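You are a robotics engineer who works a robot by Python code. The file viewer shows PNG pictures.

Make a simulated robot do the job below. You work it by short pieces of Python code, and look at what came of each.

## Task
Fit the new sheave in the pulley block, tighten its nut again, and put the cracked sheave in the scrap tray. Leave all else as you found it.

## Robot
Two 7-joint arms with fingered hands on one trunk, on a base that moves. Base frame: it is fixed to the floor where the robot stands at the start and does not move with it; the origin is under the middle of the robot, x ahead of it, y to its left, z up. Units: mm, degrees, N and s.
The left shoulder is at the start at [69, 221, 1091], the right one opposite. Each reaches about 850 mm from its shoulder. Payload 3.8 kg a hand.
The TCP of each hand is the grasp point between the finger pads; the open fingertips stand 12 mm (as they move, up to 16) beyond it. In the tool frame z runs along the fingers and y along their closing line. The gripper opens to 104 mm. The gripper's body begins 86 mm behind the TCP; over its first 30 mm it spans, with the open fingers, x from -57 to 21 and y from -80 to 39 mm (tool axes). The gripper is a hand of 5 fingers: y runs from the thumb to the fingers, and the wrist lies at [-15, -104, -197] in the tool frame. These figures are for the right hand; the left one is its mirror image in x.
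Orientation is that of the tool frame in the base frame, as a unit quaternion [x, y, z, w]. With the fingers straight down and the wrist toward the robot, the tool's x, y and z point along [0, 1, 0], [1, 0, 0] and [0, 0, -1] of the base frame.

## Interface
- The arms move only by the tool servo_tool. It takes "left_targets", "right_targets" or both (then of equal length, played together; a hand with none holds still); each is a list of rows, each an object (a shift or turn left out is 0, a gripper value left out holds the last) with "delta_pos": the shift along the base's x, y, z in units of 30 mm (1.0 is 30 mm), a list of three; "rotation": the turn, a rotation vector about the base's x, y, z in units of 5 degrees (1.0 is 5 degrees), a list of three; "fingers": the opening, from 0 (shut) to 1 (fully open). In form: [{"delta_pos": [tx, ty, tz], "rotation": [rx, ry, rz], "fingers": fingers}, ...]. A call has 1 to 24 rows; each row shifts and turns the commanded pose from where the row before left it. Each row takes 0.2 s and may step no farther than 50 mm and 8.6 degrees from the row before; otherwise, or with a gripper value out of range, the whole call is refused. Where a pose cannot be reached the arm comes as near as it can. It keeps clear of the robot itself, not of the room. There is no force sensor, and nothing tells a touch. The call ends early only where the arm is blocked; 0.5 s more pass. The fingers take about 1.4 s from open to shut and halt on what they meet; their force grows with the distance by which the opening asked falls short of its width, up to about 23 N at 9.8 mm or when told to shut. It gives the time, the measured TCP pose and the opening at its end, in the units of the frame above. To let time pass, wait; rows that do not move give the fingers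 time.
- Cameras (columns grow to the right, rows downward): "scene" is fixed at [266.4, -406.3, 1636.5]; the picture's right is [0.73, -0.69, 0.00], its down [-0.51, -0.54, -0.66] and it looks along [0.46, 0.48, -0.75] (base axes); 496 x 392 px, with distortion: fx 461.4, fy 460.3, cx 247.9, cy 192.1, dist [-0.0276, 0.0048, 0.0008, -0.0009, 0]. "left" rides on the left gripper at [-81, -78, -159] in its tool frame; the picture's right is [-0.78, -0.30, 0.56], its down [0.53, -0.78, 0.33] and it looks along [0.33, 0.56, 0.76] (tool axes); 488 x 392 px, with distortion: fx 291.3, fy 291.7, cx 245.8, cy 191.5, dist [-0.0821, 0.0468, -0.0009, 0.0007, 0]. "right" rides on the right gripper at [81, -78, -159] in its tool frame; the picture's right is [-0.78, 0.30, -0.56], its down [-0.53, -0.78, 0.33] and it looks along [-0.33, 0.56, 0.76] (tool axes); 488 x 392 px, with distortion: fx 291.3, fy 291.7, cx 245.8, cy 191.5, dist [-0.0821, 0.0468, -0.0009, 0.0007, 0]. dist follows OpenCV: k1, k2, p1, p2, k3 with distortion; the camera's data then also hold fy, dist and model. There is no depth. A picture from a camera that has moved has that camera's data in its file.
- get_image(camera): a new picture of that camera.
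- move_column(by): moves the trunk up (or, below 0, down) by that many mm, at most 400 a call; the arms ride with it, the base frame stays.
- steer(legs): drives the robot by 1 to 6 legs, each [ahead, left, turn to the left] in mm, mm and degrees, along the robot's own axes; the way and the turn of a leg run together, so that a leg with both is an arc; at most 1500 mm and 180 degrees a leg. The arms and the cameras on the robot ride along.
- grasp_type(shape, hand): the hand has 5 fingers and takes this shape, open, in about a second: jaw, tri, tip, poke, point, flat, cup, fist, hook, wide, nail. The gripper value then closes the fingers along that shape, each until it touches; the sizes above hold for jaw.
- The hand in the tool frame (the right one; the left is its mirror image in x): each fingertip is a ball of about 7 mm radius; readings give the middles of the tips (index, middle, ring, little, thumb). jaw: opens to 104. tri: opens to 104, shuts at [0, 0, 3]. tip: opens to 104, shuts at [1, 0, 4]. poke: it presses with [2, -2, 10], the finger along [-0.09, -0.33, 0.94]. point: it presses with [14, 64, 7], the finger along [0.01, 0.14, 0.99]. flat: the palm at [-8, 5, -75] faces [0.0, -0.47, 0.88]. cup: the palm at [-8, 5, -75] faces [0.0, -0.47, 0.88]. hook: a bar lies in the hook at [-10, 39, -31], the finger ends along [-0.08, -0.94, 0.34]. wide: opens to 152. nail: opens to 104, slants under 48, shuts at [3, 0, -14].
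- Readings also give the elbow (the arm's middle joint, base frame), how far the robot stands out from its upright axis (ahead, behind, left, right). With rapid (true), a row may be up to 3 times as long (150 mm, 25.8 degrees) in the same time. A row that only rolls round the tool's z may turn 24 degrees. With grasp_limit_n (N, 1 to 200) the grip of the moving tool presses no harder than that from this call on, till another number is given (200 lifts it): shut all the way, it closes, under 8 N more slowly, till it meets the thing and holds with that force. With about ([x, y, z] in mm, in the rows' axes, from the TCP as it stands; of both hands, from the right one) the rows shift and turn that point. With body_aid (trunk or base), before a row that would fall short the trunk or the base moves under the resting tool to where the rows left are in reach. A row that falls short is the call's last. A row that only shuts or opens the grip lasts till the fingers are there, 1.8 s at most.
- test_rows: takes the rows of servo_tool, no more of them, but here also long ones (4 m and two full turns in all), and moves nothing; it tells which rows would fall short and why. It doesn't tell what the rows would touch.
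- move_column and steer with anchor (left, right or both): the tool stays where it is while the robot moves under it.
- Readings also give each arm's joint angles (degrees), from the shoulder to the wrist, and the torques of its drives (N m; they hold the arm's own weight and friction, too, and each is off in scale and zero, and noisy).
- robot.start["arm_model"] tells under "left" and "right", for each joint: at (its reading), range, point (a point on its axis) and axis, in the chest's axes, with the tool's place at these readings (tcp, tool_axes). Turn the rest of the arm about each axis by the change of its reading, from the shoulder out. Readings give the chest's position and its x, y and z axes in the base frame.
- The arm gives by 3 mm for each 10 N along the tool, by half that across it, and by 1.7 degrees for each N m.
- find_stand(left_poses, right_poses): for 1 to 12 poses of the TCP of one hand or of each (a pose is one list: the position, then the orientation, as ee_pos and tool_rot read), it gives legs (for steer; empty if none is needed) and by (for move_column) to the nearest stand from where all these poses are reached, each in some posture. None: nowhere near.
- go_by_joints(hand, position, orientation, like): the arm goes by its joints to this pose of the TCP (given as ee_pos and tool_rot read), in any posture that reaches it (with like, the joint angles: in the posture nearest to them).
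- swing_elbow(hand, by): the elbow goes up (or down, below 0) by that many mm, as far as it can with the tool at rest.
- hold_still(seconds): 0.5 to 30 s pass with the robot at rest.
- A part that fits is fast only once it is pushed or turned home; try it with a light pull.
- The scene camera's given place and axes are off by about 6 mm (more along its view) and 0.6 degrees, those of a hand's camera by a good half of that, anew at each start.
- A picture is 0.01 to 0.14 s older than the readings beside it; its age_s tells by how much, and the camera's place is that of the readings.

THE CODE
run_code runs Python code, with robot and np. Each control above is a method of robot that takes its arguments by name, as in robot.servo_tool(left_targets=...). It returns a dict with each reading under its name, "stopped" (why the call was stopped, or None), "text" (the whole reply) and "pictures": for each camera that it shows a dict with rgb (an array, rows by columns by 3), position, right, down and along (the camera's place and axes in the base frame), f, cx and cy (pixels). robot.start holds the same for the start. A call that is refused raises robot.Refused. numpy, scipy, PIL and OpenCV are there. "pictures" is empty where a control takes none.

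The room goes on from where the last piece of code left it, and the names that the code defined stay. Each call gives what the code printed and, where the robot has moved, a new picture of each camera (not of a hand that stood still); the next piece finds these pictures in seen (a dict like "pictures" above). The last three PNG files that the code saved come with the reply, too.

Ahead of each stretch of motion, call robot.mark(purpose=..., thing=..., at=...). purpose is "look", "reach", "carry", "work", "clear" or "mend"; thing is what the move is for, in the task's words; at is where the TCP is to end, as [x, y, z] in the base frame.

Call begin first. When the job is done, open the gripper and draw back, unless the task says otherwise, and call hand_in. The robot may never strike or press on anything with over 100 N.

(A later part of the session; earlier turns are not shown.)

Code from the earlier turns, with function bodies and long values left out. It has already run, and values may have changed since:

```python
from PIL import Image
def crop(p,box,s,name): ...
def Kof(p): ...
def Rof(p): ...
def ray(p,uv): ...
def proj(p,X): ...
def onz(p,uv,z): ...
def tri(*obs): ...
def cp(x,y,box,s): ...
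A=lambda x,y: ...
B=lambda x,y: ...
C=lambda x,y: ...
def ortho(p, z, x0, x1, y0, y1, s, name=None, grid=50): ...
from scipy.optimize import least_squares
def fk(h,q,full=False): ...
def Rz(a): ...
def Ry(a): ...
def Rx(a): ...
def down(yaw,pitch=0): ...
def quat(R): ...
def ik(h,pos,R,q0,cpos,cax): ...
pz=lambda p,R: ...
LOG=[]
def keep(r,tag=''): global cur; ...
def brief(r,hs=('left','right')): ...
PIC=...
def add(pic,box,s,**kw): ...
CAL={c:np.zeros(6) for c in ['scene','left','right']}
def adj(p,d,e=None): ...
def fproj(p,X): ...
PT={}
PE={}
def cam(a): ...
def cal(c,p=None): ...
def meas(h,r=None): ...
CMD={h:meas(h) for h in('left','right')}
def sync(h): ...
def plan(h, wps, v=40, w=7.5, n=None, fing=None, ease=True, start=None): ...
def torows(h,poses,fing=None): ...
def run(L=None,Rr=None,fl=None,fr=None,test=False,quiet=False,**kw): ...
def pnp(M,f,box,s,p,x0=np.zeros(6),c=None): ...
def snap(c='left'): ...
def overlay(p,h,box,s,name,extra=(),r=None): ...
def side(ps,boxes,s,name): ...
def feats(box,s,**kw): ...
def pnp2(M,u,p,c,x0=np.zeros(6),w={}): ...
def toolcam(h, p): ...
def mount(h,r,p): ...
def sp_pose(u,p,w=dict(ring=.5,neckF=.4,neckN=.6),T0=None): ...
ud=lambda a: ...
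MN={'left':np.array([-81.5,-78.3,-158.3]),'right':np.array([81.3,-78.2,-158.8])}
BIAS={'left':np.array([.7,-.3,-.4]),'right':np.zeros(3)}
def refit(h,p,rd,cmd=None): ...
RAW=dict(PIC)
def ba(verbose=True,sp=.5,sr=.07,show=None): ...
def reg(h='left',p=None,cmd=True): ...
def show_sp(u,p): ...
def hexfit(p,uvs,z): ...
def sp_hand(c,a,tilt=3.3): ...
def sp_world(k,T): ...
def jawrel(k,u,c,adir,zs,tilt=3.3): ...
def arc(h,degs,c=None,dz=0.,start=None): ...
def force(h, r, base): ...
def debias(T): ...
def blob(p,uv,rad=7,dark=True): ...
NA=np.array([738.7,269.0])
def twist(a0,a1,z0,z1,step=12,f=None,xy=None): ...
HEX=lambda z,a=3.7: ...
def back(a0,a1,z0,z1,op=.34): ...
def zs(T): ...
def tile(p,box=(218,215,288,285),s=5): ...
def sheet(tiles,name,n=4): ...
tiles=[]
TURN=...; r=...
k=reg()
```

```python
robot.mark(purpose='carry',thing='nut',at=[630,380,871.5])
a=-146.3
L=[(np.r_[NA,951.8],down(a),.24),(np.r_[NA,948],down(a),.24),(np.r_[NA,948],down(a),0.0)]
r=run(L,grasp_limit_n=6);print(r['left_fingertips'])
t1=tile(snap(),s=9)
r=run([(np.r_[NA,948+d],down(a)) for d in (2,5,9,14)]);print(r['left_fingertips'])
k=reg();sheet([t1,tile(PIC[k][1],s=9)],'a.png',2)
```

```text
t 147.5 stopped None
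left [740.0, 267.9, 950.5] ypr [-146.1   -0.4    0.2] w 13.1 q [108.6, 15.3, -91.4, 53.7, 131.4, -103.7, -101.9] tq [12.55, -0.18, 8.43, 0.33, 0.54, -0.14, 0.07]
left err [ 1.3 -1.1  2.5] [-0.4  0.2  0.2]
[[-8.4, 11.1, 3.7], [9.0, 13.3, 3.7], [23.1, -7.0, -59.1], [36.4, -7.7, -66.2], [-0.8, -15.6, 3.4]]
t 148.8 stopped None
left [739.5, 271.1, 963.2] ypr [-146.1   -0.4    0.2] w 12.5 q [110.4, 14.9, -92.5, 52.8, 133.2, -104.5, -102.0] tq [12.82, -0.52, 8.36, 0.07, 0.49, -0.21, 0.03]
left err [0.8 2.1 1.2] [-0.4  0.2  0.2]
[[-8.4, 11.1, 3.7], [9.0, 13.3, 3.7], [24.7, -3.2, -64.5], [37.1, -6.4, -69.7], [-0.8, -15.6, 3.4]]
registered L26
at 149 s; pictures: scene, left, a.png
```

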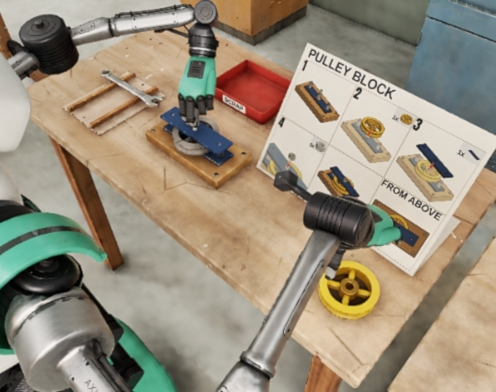

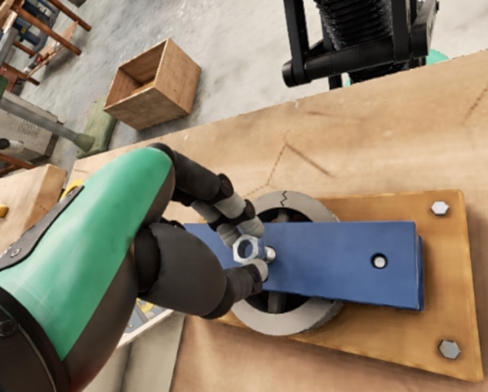

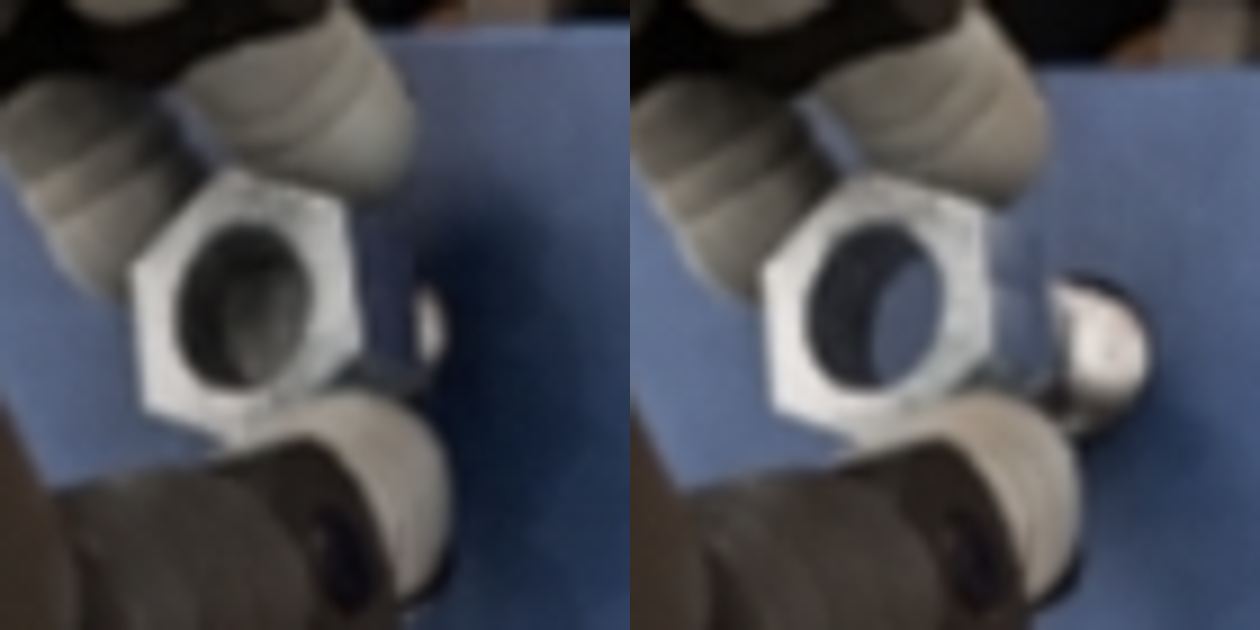

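```python
NT=np.array([690,437,871.6]);aT=-56.3
robot.mark(purpose='carry',thing='nut',at=NT.tolist())
L=plan('left',[([735,290,975],down(-135)),([700,420,965],down(-80)),(NT+[0,0,45],down(aT-3)),(NT+[0,0,8],down(aT))],v=28,w=7)
L+=[(NT+[0,0,3],down(aT)),(NT+[0,0,0],down(aT))]
run(L,test=True)
r=run(L);print(r['left_fingertips'])
k=reg();overlay(cam(k),'left',(190,170,310,310),7,'b.png',extra=[[np.r_[NT[:2]+[.7,-.3],869.8]+11*ud(aT+30-14+60*i) for i in range(6)]]);
```

```text
every row is in reach
left fingertips at the last pose, as now bent (base frame): [[689.0, 424.0, 871.0], [705.0, 432.0, 871.0], [709.0, 455.0, 940.0], [717.0, 463.0, 945.0], [681.0, 451.0, 872.0]]
t 152.5 stopped None
left [691.1, 437.4, 874.4] ypr [-56.3  -0.2  -0.2] w 12.4 q [111.4, 74.5, -104.4, 115.1, 103.0, -49.0, -21.2] tq [6.8, -1.91, 10.56, 0.38, 0.1, 0.59, 0.01]
left err [1.1 0.4 2.8] [-0.3  0.   0. ]
[[-8.4, 11.1, 3.7], [9.0, 13.3, 3.7], [24.7, -3.2, -64.5], [37.1, -6.4, -69.7], [-0.8, -15.6, 3.4]]
registered L27
at 153 s; pictures: scene, left, b.png
```

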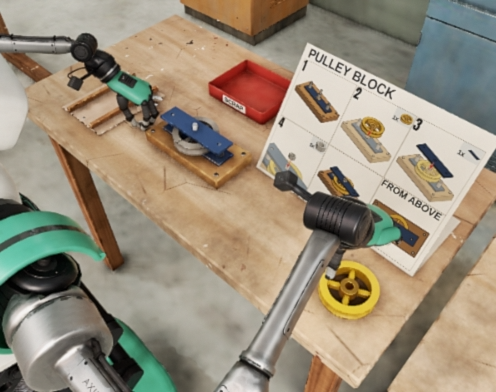

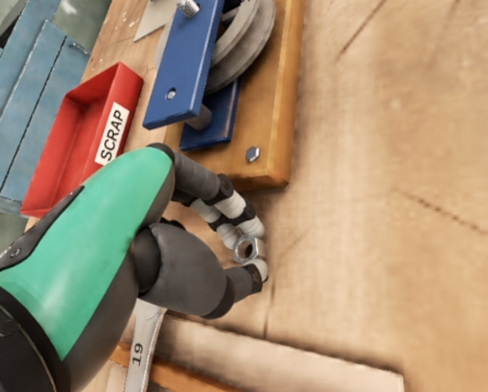

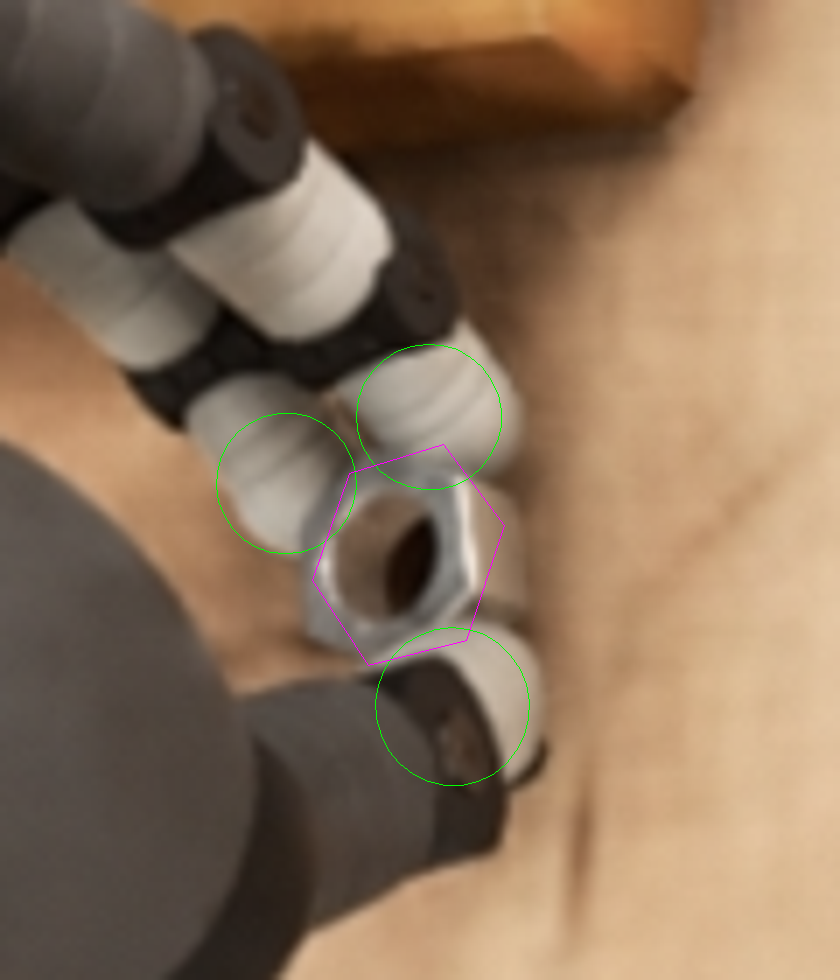

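```python
crop(cam('L27'),(130,0,310,200),6,'a.png')
for t,r in LOG[-30:]: print(r['time_s'],r['left_ee_pos'],r['chest position'],r['right_ee_pos'])
print(RAW['L27'][1]['position']-meas('left')[1]@MN['left'])
```

```text
35.4 [788.8, 361.7, 946.8] [234.1, 226.4, 1098.9] [679.7, 15.2, 1112.6]
37.7 [702.3, 368.2, 946.6] [232.4, 225.4, 1100.2] [679.5, 14.8, 1112.4]
41.5 [754.5, 585.7, 888.2] [232.5, 225.6, 1100.2] [679.5, 15.0, 1112.7]
44.3 [755.2, 586.2, 890.1] [232.4, 225.4, 1100.2] [679.4, 14.9, 1112.6]
45.4 [753.9, 584.4, 929.2] [232.4, 225.4, 1100.2] [679.4, 14.9, 1112.6]
46.3 [753.9, 584.5, 929.2] [232.3, 225.5, 1100.2] [679.4, 14.9, 1112.7]
51.4 [739.1, 269.0, 967.6] [233.5, 226.9, 1098.7] [684.3, -217.1, 1000.8]
52.5 [738.3, 270.6, 944.9] [233.3, 226.9, 1098.7] [684.2, -217.1, 1000.9]
53.6 [737.9, 268.4, 946.3] [233.0, 226.9, 1098.8] [683.9, -217.1, 1001.0]
58.2 [739.4, 268.9, 947.9] [233.8, 227.5, 1100.7] [685.4, -216.7, 1001.2]
64.3 [740.2, 269.4, 947.2] [233.6, 227.1, 1099.7] [684.7, -216.5, 1000.9]
68.2 [740.5, 270.5, 947.8] [234.7, 226.3, 1099.5] [684.8, -217.1, 1001.6]
74.7 [739.2, 271.3, 945.6] [231.6, 226.4, 1100.3] [684.2, -216.2, 1001.4]
78.6 [740.5, 270.9, 947.1] [234.7, 225.3, 1099.8] [684.2, -216.3, 1000.1]
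84.7 [739.2, 270.6, 945.7] [234.0, 226.5, 1099.9] [685.1, -217.2, 1000.7]
88.6 [739.3, 269.7, 948.4] [234.5, 226.6, 1096.0] [685.3, -217.6, 1000.4]
94.7 [738.0, 270.3, 947.6] [234.0, 227.3, 1097.1] [685.0, -217.1, 1000.6]
98.5 [742.9, 270.2, 948.4] [234.1, 226.3, 1101.9] [684.5, -216.1, 999.7]
104.6 [737.3, 268.8, 948.4] [233.8, 226.8, 1100.1] [685.0, -216.2, 1000.2]
108.7 [740.2, 269.7, 949.8] [234.2, 226.9, 1098.2] [684.7, -216.2, 1000.6]
114.8 [738.6, 269.9, 951.3] [233.6, 227.4, 1098.4] [684.5, -216.2, 1001.0]
118.6 [739.3, 270.4, 950.9] [235.9, 226.1, 1096.5] [684.8, -217.3, 1001.3]
124.7 [739.5, 269.3, 952.6] [234.7, 227.5, 1098.7] [685.4, -216.4, 1001.0]
128.7 [741.0, 269.9, 952.8] [235.2, 227.3, 1098.3] [685.8, -216.6, 1000.9]
135.0 [740.4, 270.2, 953.2] [234.5, 227.6, 1099.1] [685.4, -216.4, 1001.1]
138.9 [740.1, 270.1, 954.2] [233.1, 227.3, 1101.8] [683.9, -216.4, 999.7]
145.0 [739.3, 269.8, 954.7] [233.2, 226.6, 1097.6] [684.0, -217.3, 1000.6]
147.5 [740.0, 267.9, 950.5] [233.2, 226.6, 1097.6] [684.0, -217.4, 1000.7]
148.8 [739.5, 271.1, 963.2] [233.1, 226.6, 1097.9] [684.0, -217.4, 1000.6]
152.5 [691.1, 437.4, 874.4] [232.7, 225.1, 1102.0] [683.9, -217.3, 1000.7]
[690.5 436.7 874.5]
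at 153 s; pictures: a.png
```

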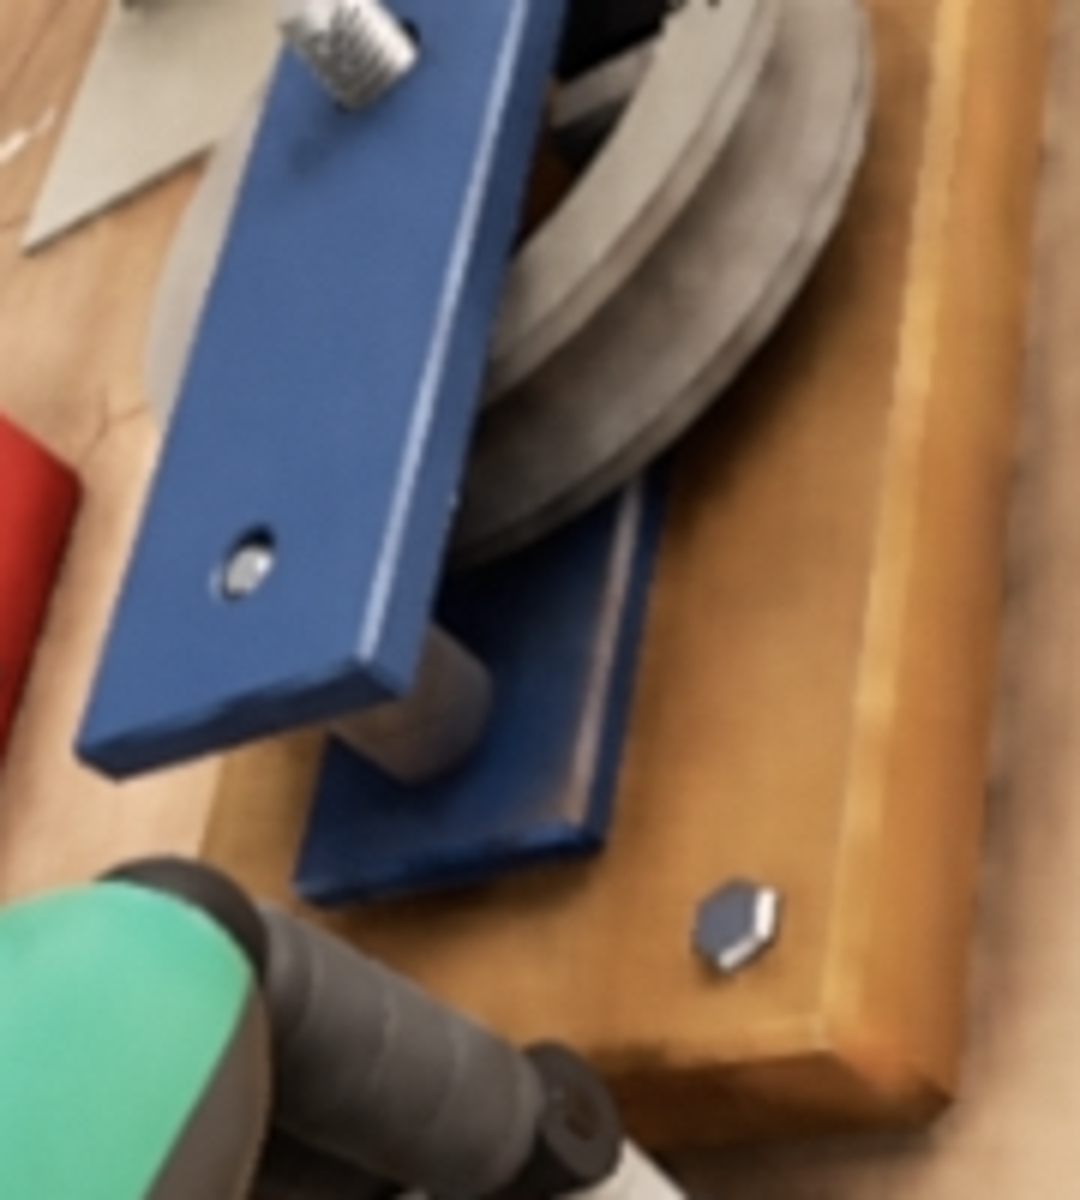

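```python
def resect(k,obs,h=None,sp=2.,sr=.12,store=True):
    h,p=PIC[k];X=np.array([PT[n] for n in obs]);uv=np.array(list(obs.values()))
    f=lambda e:np.r_[(fproj(adj(p,CAL[h],e),X)-uv).ravel()/.45,e[:3]/sp,e[3:]/sr]
    s=least_squares(f,np.zeros(6),loss='soft_l1',f_scale=2);sd=np.sqrt(np.diag(np.linalg.inv(s.jac.T@s.jac)))
    if store:PE[k]=s.x
    t=p['tcp'][0]+s.x[:3];print(k,'tcp',t,'minus cmd',t-CMD[h][0],'sd',sd[:3],'res',np.round(s.fun[:-6]*.45,1));return t
resect('L27',feats((130,0),6,sNL=(731,922),Y2=(105,412),stand=(25,248),hL=(245,565)))
c=cam('L27');Q=lambda x,y:cp(x,y,(130,0),6)
def heightat(c,uv,xy):
    o,d=ray(c,uv);t=((np.array(xy)-o[:2])@d[:2])/(d[:2]@d[:2]);return o+t*d
a=onz(c,Q(362,660),932.2);print('plate near-left top',a,'bottom',heightat(c,Q(408,697),a[:2]))
a=onz(c,Q(75,747),932.2);print('plate far-left top',a,'bottom',heightat(c,Q(118,780),a[:2]))
print('lower plate top',heightat(c,Q(580,822),onz(c,Q(362,660),932.2)[:2]),heightat(c,Q(603,848),onz(c,Q(362,660),932.2)[:2]))
circ=lambda c0,r,z:[np.r_[np.array(c0[:2])+r*ud(t)[:2],z] for t in range(0,360,6)]
# new sheave size from the right camera
cr=cam('R21');Q2=lambda x,y:cp(x,y,(110,170),6)
def circfit(c,uvs,z):
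    X=np.array([onz(c,u,z)[:2] for u in uvs]);s=np.linalg.lstsq(np.c_[2*X,np.ones(len(X))],(X**2).sum(1),rcond=None)[0];return s[:2],np.sqrt(s[2]+s[:2]@s[:2])
out=[Q2(*v) for v in [(430,226),(745,570),(440,905),(118,560),(640,312),(215,330),(655,820)]]
inn=[Q2(*v) for v in [(450,310),(677,560),(450,803),(218,555),(610,385),(285,385),(610,735),(285,728)]]
hub=[Q2(*v) for v in [(460,449),(556,552),(461,657),(364,552)]];bore=[Q2(*v) for v in [(462,499),(509,550),(463,603),(417,550)]]
for z in(880,882,884,886):print(z,[ (np.round(x[0],1).tolist(),round(x[1],1)) for x in (circfit(cr,u,z) for u in(out,inn,hub,bore))])
overlay(c,None,(130,0,310,200),6,'a.png',extra=[circ([739.4,268.7],51,z) for z in(898,920)]);
overlay(cr,None,(110,170,290,340),6,'b.png',extra=[circ(PT['shv'],51,z) for z in(860,882)]);
```

```text
L27 tcp [691.3 436.3 873. ] minus cmd [ 1.3 -0.7  1.4] sd [0.7 0.6 0.8] res [ 0.1 -0.4  0.4  1.7 -0.6 -0.6 -0.1  0.2]
plate near-left top [708.9 364.4 932.2] bottom [708.9 364.5 925.2]
plate far-left top [757.2 366.2 932.2] bottom [757.5 366.8 925.3]
lower plate top [708.5 363.9 896.1] [708.9 364.5 890.8]
880 [([696.7, -225.7], np.float64(55.9)), ([696.9, -225.4], np.float64(40.9)), ([696.1, -225.4], np.float64(17.2)), ([696.3, -225.5], np.float64(8.4))]
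882 [([696.1, -225.0], np.float64(55.5)), ([696.2, -224.8], np.float64(40.6)), ([695.5, -224.8], np.float64(17.1)), ([695.7, -224.9], np.float64(8.4))]
884 [([695.4, -224.4], np.float64(55.1)), ([695.6, -224.1], np.float64(40.3)), ([694.9, -224.1], np.float64(17.0)), ([695.0, -224.2], np.float64(8.3))]
886 [([694.8, -223.8], np.float64(54.7)), ([695.0, -223.5], np.float64(40.0)), ([694.3, -223.5], np.float64(16.8)), ([694.4, -223.6], np.float64(8.3))]
at 153 s; pictures: a.png, b.png
```

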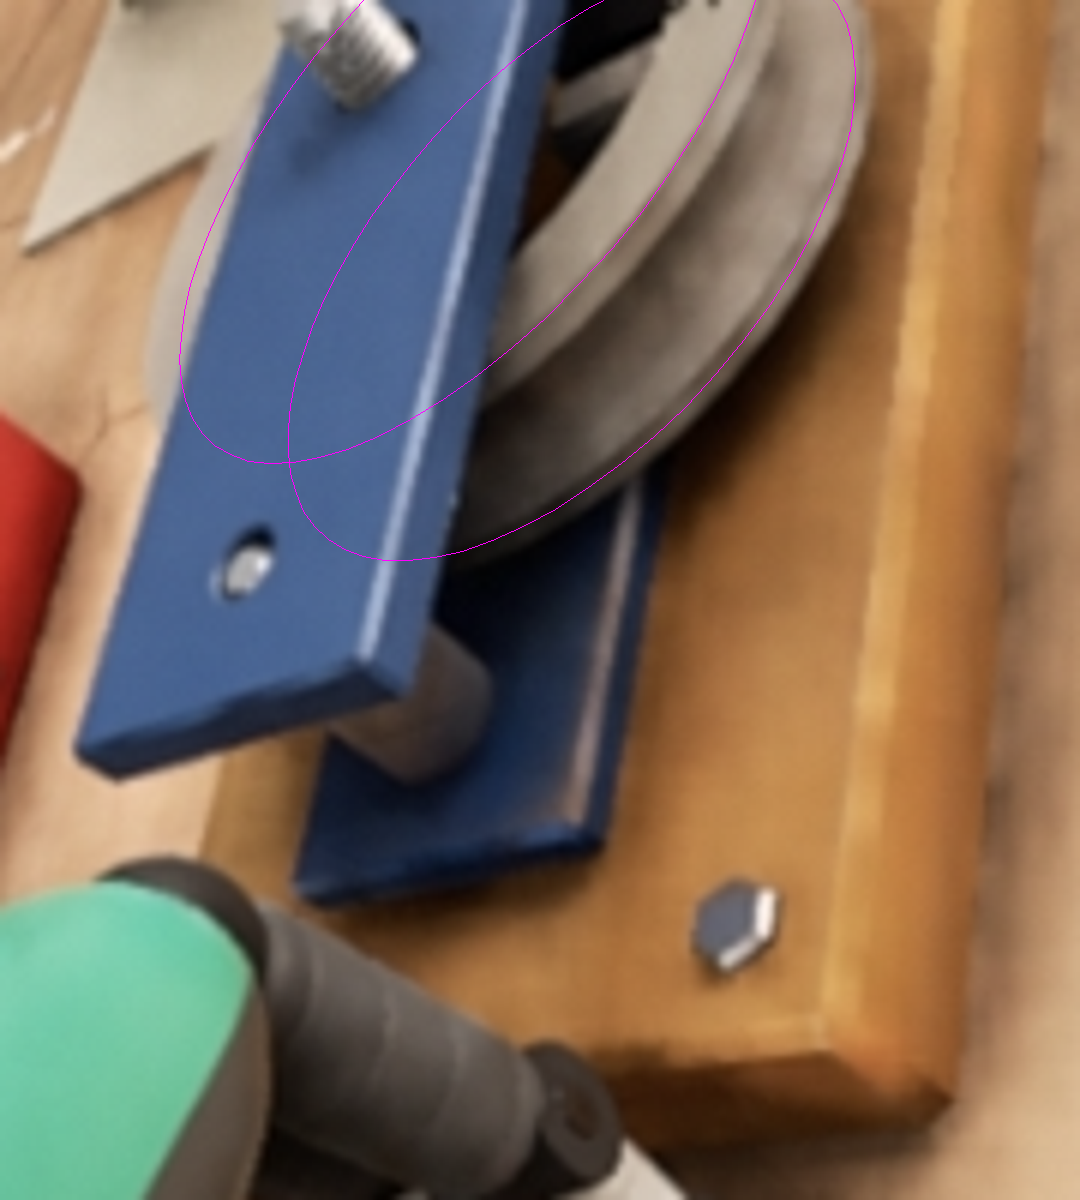

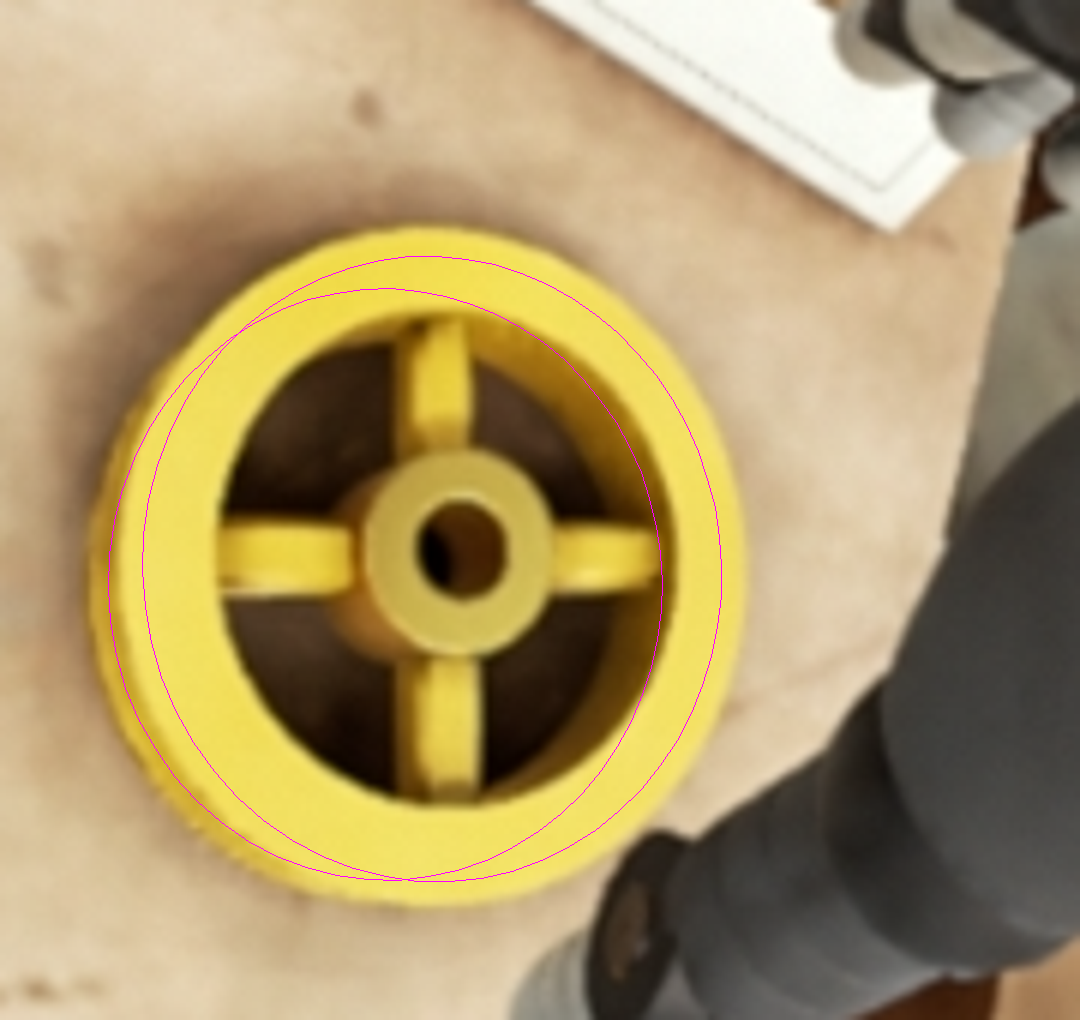

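```python
NT=NT+[0,0,-2]
L=[(NT,down(aT),0.0),(NT,down(aT),0.3)]
r=run(L,quiet=True);kN=reg();NT_CMD=CMD['left']
robot.mark(purpose='clear',thing='nut',at=[700,400,965])
r=run(plan('left',[(NT+[0,0,50],down(aT)),([700,405,970],down(aT+15))],v=35),fl=0.45,quiet=True)
r=keep(robot.grasp_type(shape='jaw',hand='left'))
BIAS['left']=np.array([.9,0,1.])
PG=np.array([739.4,268.7,932.7])-4*ud(93.6)-BIAS['left']
robot.mark(purpose='reach',thing='top plate',at=PG.tolist())
r=run(plan('left',[([728,310,975],down(-10)),(PG+[0,0,22],down(3.6))],v=35,w=7.5),fl=0.58);print(r['left_fingertips'])
k=reg();crop(cam(k),(150,60,488,340),4,'a.png');overlay(cam(kN),'left',(190,170,310,310),7,'b.png');
```

```text
registered L28
t 158.7 stopped None
left [739.0, 266.0, 956.9] ypr [3.8 0.2 0.2] w 60.4 q [125.8, 32.1, -104.5, 109.8, 71.4, -76.5, 84.6] tq [9.62, -0.12, 10.27, -1.07, -0.7, 0.13, 0.05]
left err [0.2 1.3 3.2] [0.2 0.2 0.2]
[[-6.8, 37.0, 4.5], [11.1, 36.9, 3.2], [27.6, 38.0, 0.2], [41.3, 37.8, -11.2], [0.1, -38.4, 2.9]]
registered L29
at 159 s; pictures: scene, left, a.png, b.png
```

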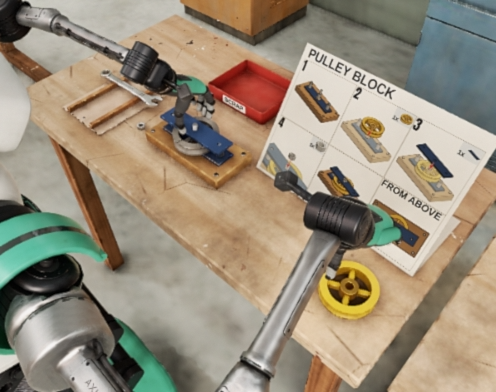

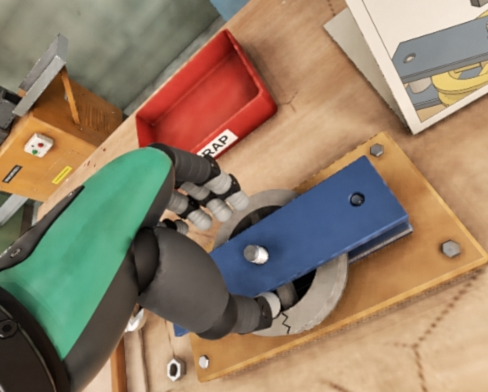

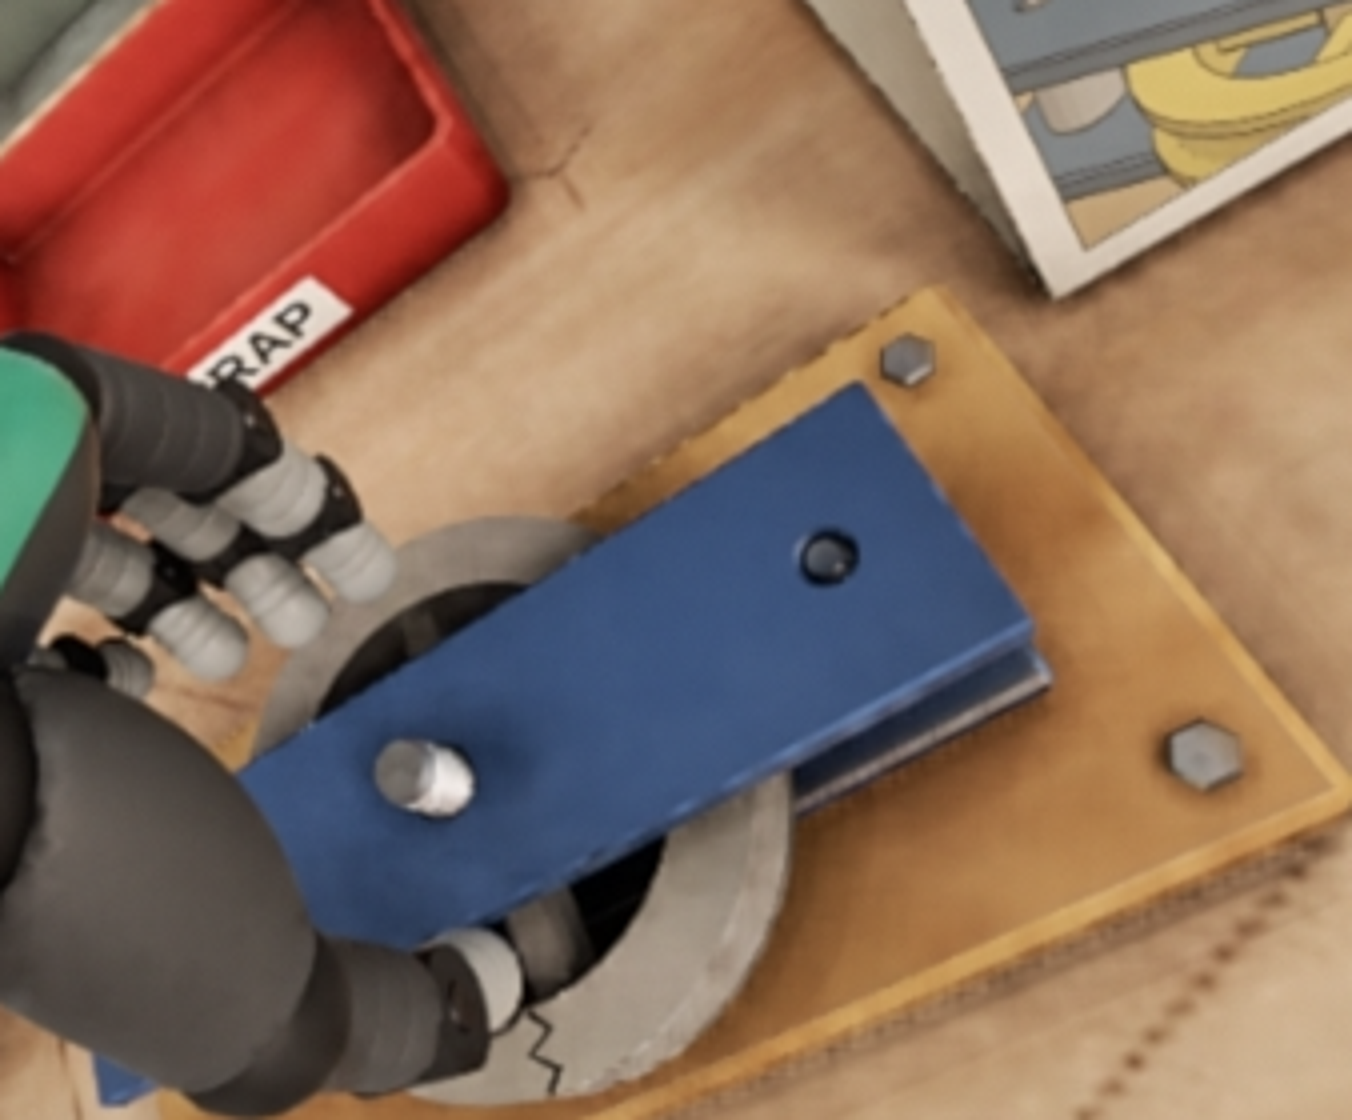

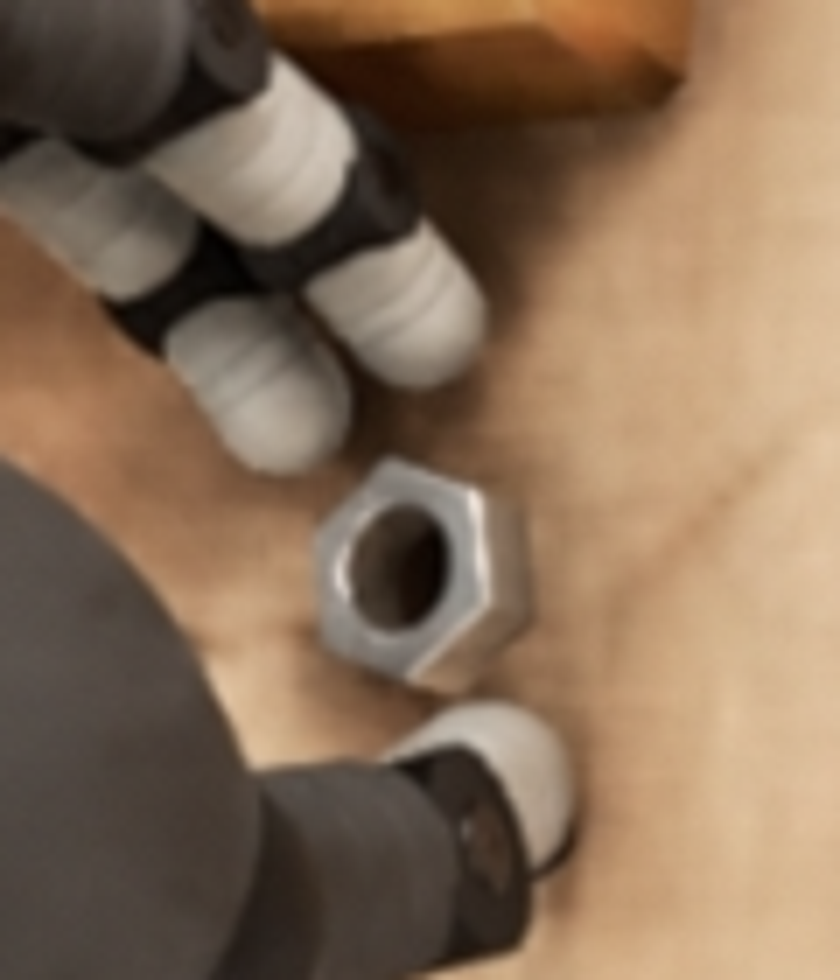

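```python
crop(cam('L29'),(150,330,230,392),10,'b.png')
o=feats((150,60),4,sFR=(907,359),sNR=(1205,755),card=(1056,299),Y2=(561,171),labTR=(311,277),labBR=(354,312));o['sNL']=(203.6,361.5)
t=resect('L29',o)
c=cam('L29');Q=lambda x,y:cp(x,y,(150,60),4)
for n,u in dict(FR=(860,380),NR=(1031,617),hole=(828,556),far=(240,771),near=(520,884)).items():print(n,onz(c,Q(*u),932.2))
print('stud top',heightat(c,Q(403,770),[739.4,268.7]))
ortho(c,932.2,690,800,150,330,7,'a.png',grid=10);
```

```text
L29 tcp [739.  265.3 956.7] minus cmd [0.3 0.6 3. ] sd [0.4 0.5 0.5] res [ 0.9  0.3 -0.1 -0.1 -0.3 -0.2 -0.4  0.4 -0.1 -0.2  0.3 -0.3 -0.1  0.1]
FR [769.8 172.5 932.2]
NR [721.7 169.3 932.2]
hole [744.6 190.5 932.2]
far [761.1 313.  932.2]
near [717.  260.  932.2]
stud top [739.6 268.6 945.6]
at 159 s; pictures: b.png, a.png
```

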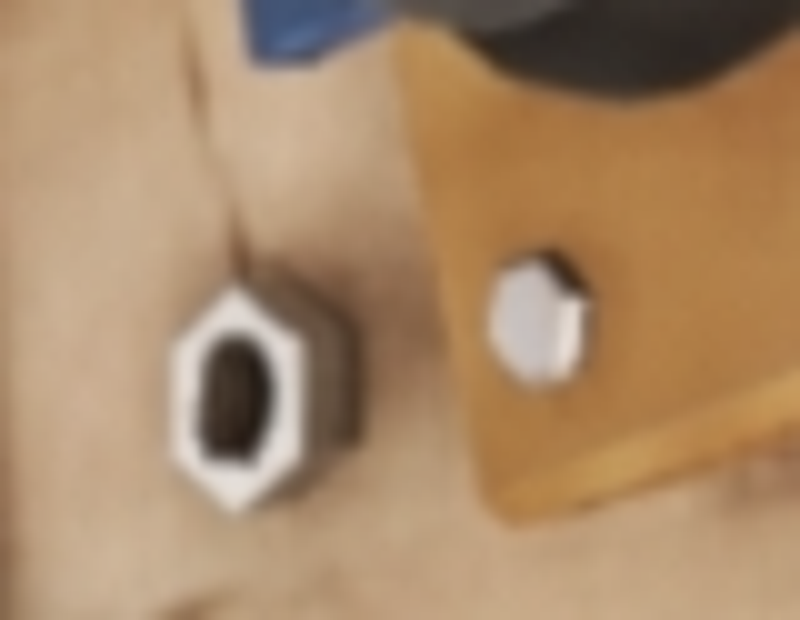

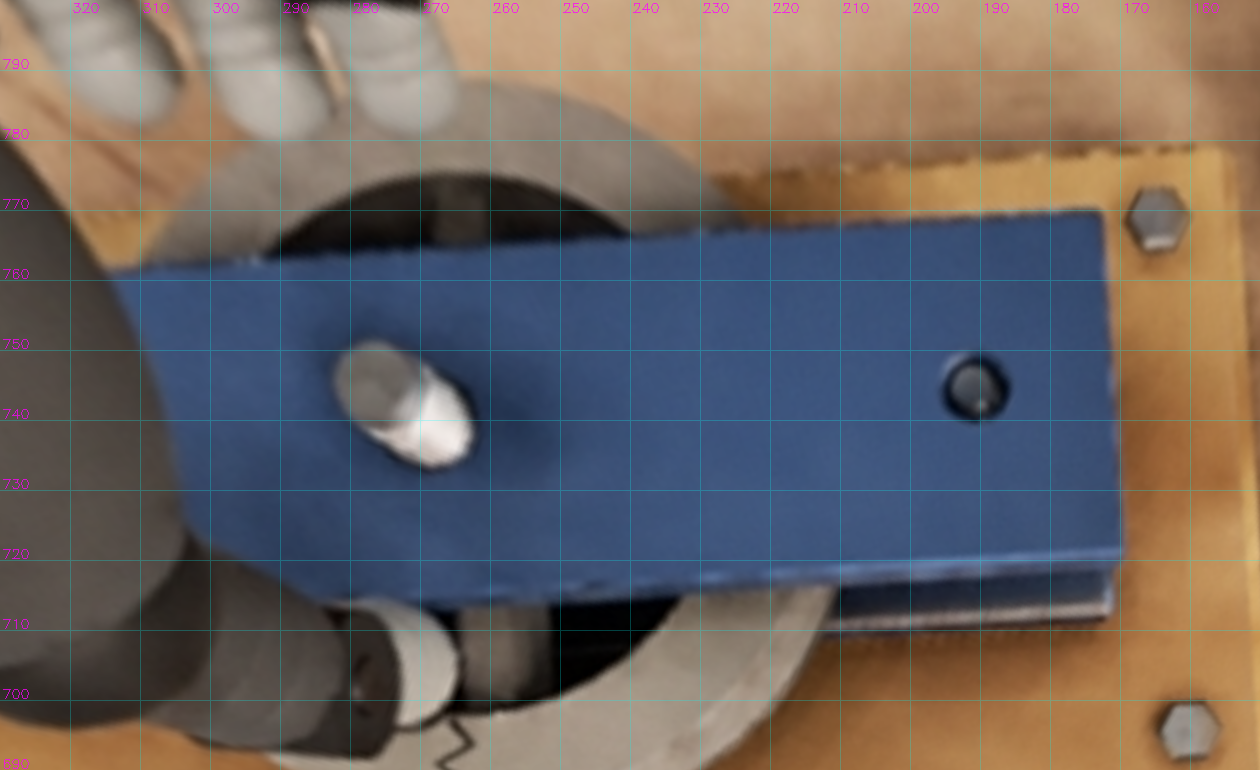

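```python
BIAS['left']=np.array([.3,.6,3.])
PG=np.array([740,264.7,932.8])-BIAS['left']
r=run(plan('left',[(PG,down(3.6))],n=4),fl=0.545,quiet=True);print(r['left_ee_pos'],r['left_fingertips'])
r=run([CMD['left']],fl=0.0,grasp_limit_n=14);print(r['left_fingertips'])
kA=reg();base=cur
robot.mark(purpose='carry',thing='top plate',at=[660,572,886])
r=run([(PG+[0,0,d],down(3.6)) for d in (1.5,4,7,10)]);print(r['left_fingertips'],force('left',r,base))
kB=reg();crop(cam(kA),(150,60,488,340),4,'a.png');crop(cam(kB),(150,60,488,340),4,'b.png')
```

```text
[739.9, 264.6, 934.8] [[-5.5, 35.2, 4.6], [10.6, 35.4, 3.6], [27.4, 35.9, -0.2], [41.7, 38.9, -13.1], [-0.1, -35.1, 2.8]]
t 160.7 stopped None
left [741.2, 265.3, 933.4] ypr [ 3.6 -0.   0.2] w 48.0 q [124.3, 31.7, -106.7, 110.3, 68.7, -74.5, 86.6] tq [9.5, -0.63, 10.33, -0.08, -0.32, 0.07, 0.06]
left err [1.5 1.2 3.6] [ 0.2  0.  -0. ]
[[-5.8, 30.4, 3.6], [11.2, 29.7, 3.9], [28.1, 30.4, 0.9], [43.1, 27.0, -12.9], [0.1, -32.7, 2.7]]
registered L30
t 161.8 stopped None
left [740.6, 264.8, 940.6] ypr [3.6 0.1 0.2] w 43.4 q [124.8, 31.8, -105.9, 110.1, 69.7, -75.2, 85.9] tq [11.77, -0.36, 13.82, -1.48, -0.96, 0.35, 0.13]
left err [0.9 0.7 0.8] [ 0.2  0.1 -0. ]
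[[-5.2, 28.9, 3.6], [11.2, 29.7, 3.9], [27.5, 29.9, -0.2], [43.1, 27.0, -12.9], [0.2, -29.7, 2.8]] [ 0.6 -0.7  6.1]
registered L31
at 162 s; pictures: scene, left, a.png, b.png
```

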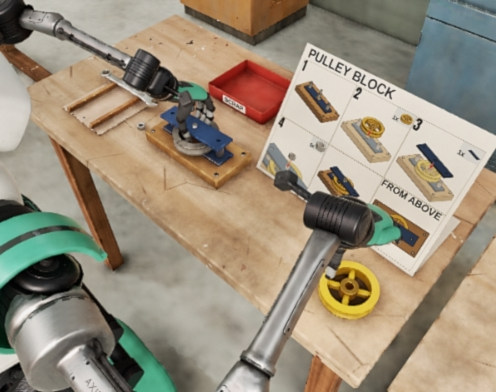

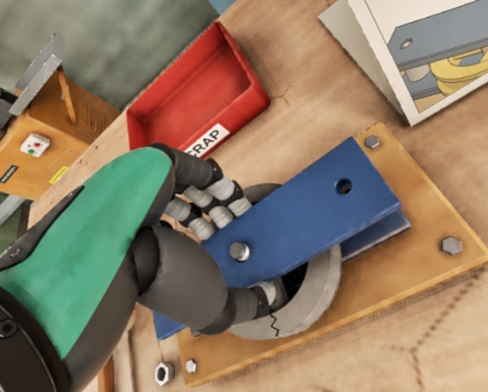

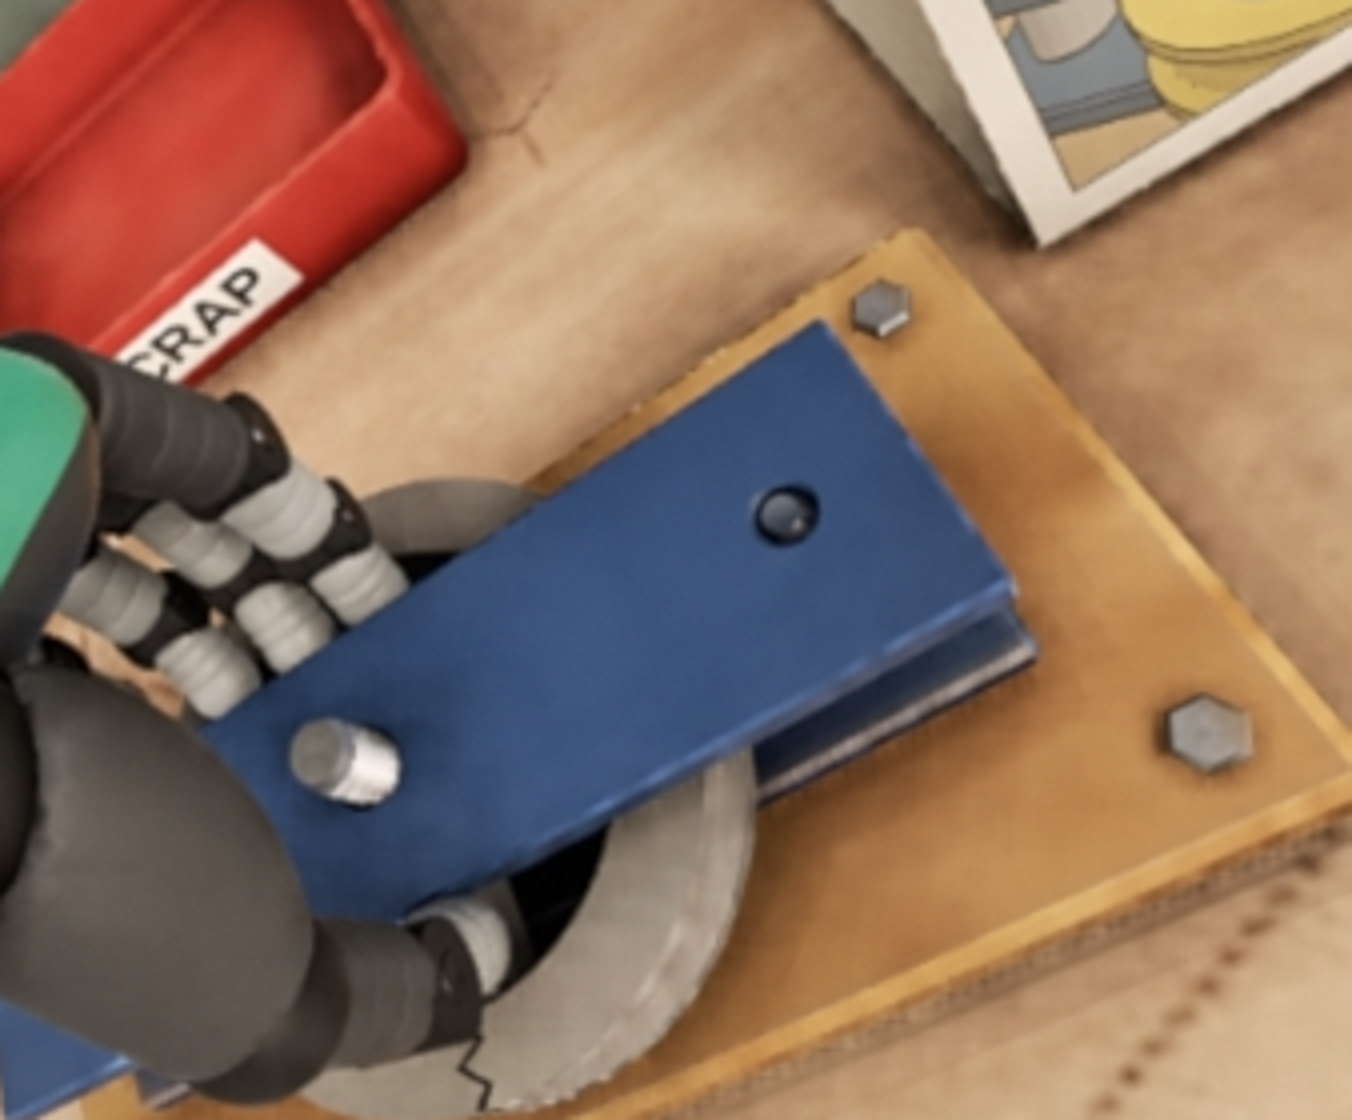

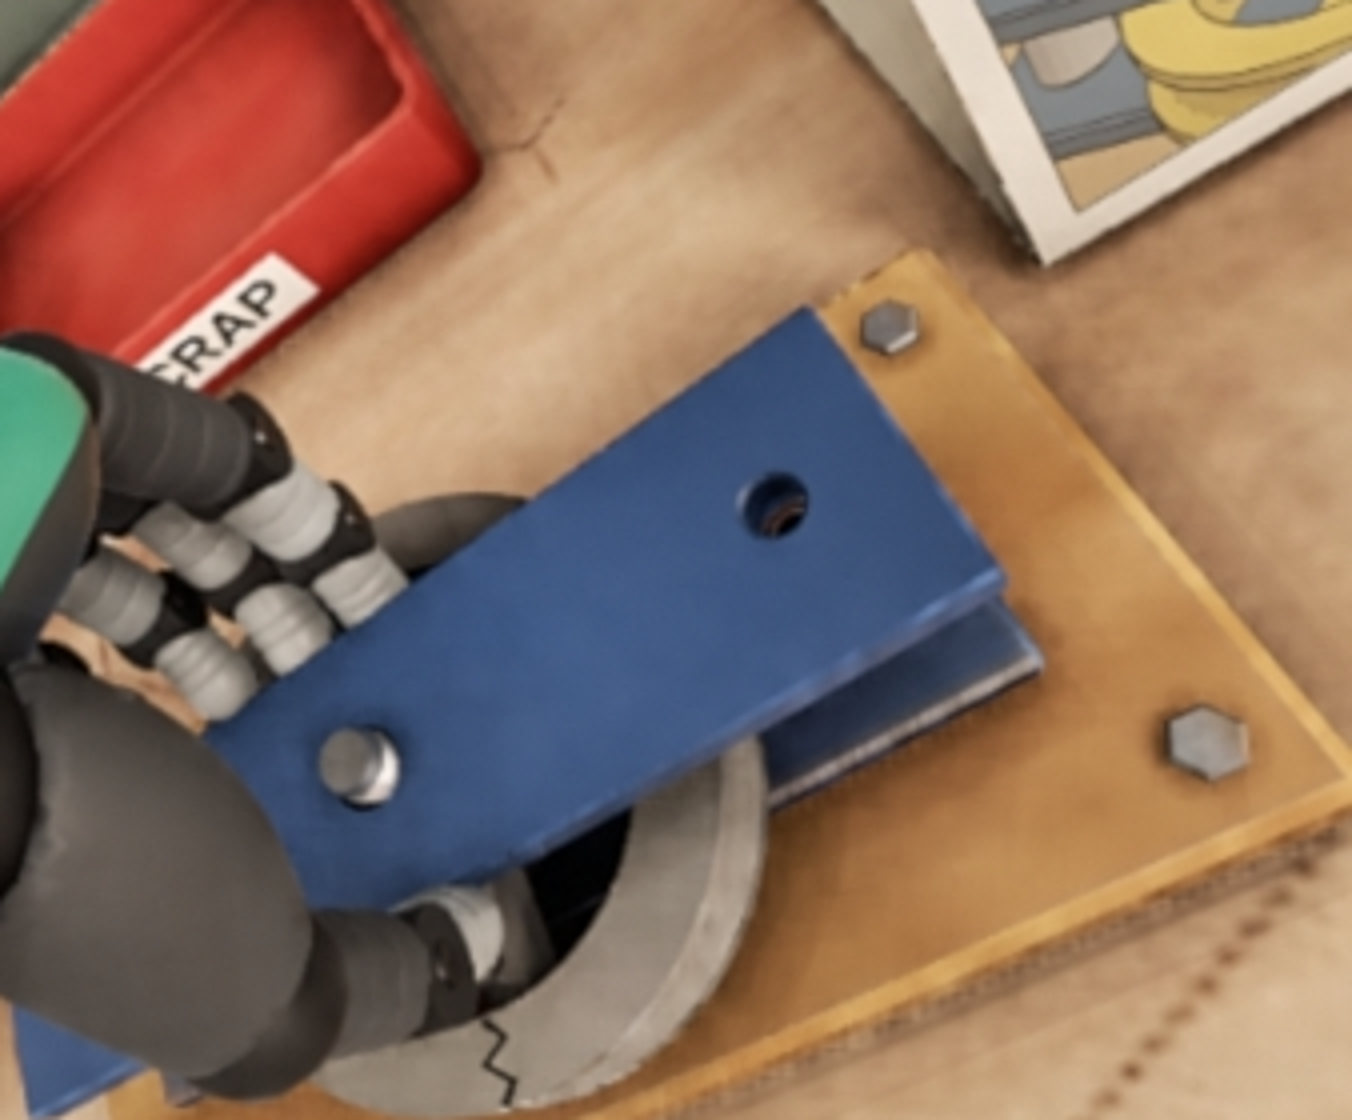

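```python
PR=np.array([662,568.5,885.8])
L=[(PG+[0,0,d],down(3.6)) for d in (14,20,28)]
L+=plan('left',[([730,290,972],down(3.6)),([680,500,960],down(3.6)),(PR+[0,0,35],down(3.6)),(PR+[0,0,8],down(3.6))],v=26,start=L[-1])
run(L,test=True)
r=run(L);print(r['left_fingertips'])
k=reg();crop(cam(k),(130,60,488,360),4,'a.png')
```

```text
every row is in reach
left fingertips at the last pose, as now bent (base frame): [[691.0, 565.0, 893.0], [691.0, 582.0, 893.0], [690.0, 599.0, 897.0], [686.0, 614.0, 910.0], [632.0, 567.0, 894.0]]
t 165.9 stopped None
left [662.6, 569.3, 897.3] ypr [ 3.6 -0.   0.2] w 0.0 q [123.1, 96.4, -109.0, 131.1, 64.8, -64.7, 43.6] tq [3.6, -3.58, 9.87, 0.72, -0.4, 0.32, 0.1]
left err [0.6 0.8 3.5] [ 0.2  0.  -0. ]
[[-6.7, 1.2, 4.0], [11.4, 5.3, 3.8], [28.3, 4.3, 0.0], [43.5, 5.7, -12.4], [1.5, -3.6, 2.6]]
registered L32
at 166 s; pictures: scene, left, a.png
```

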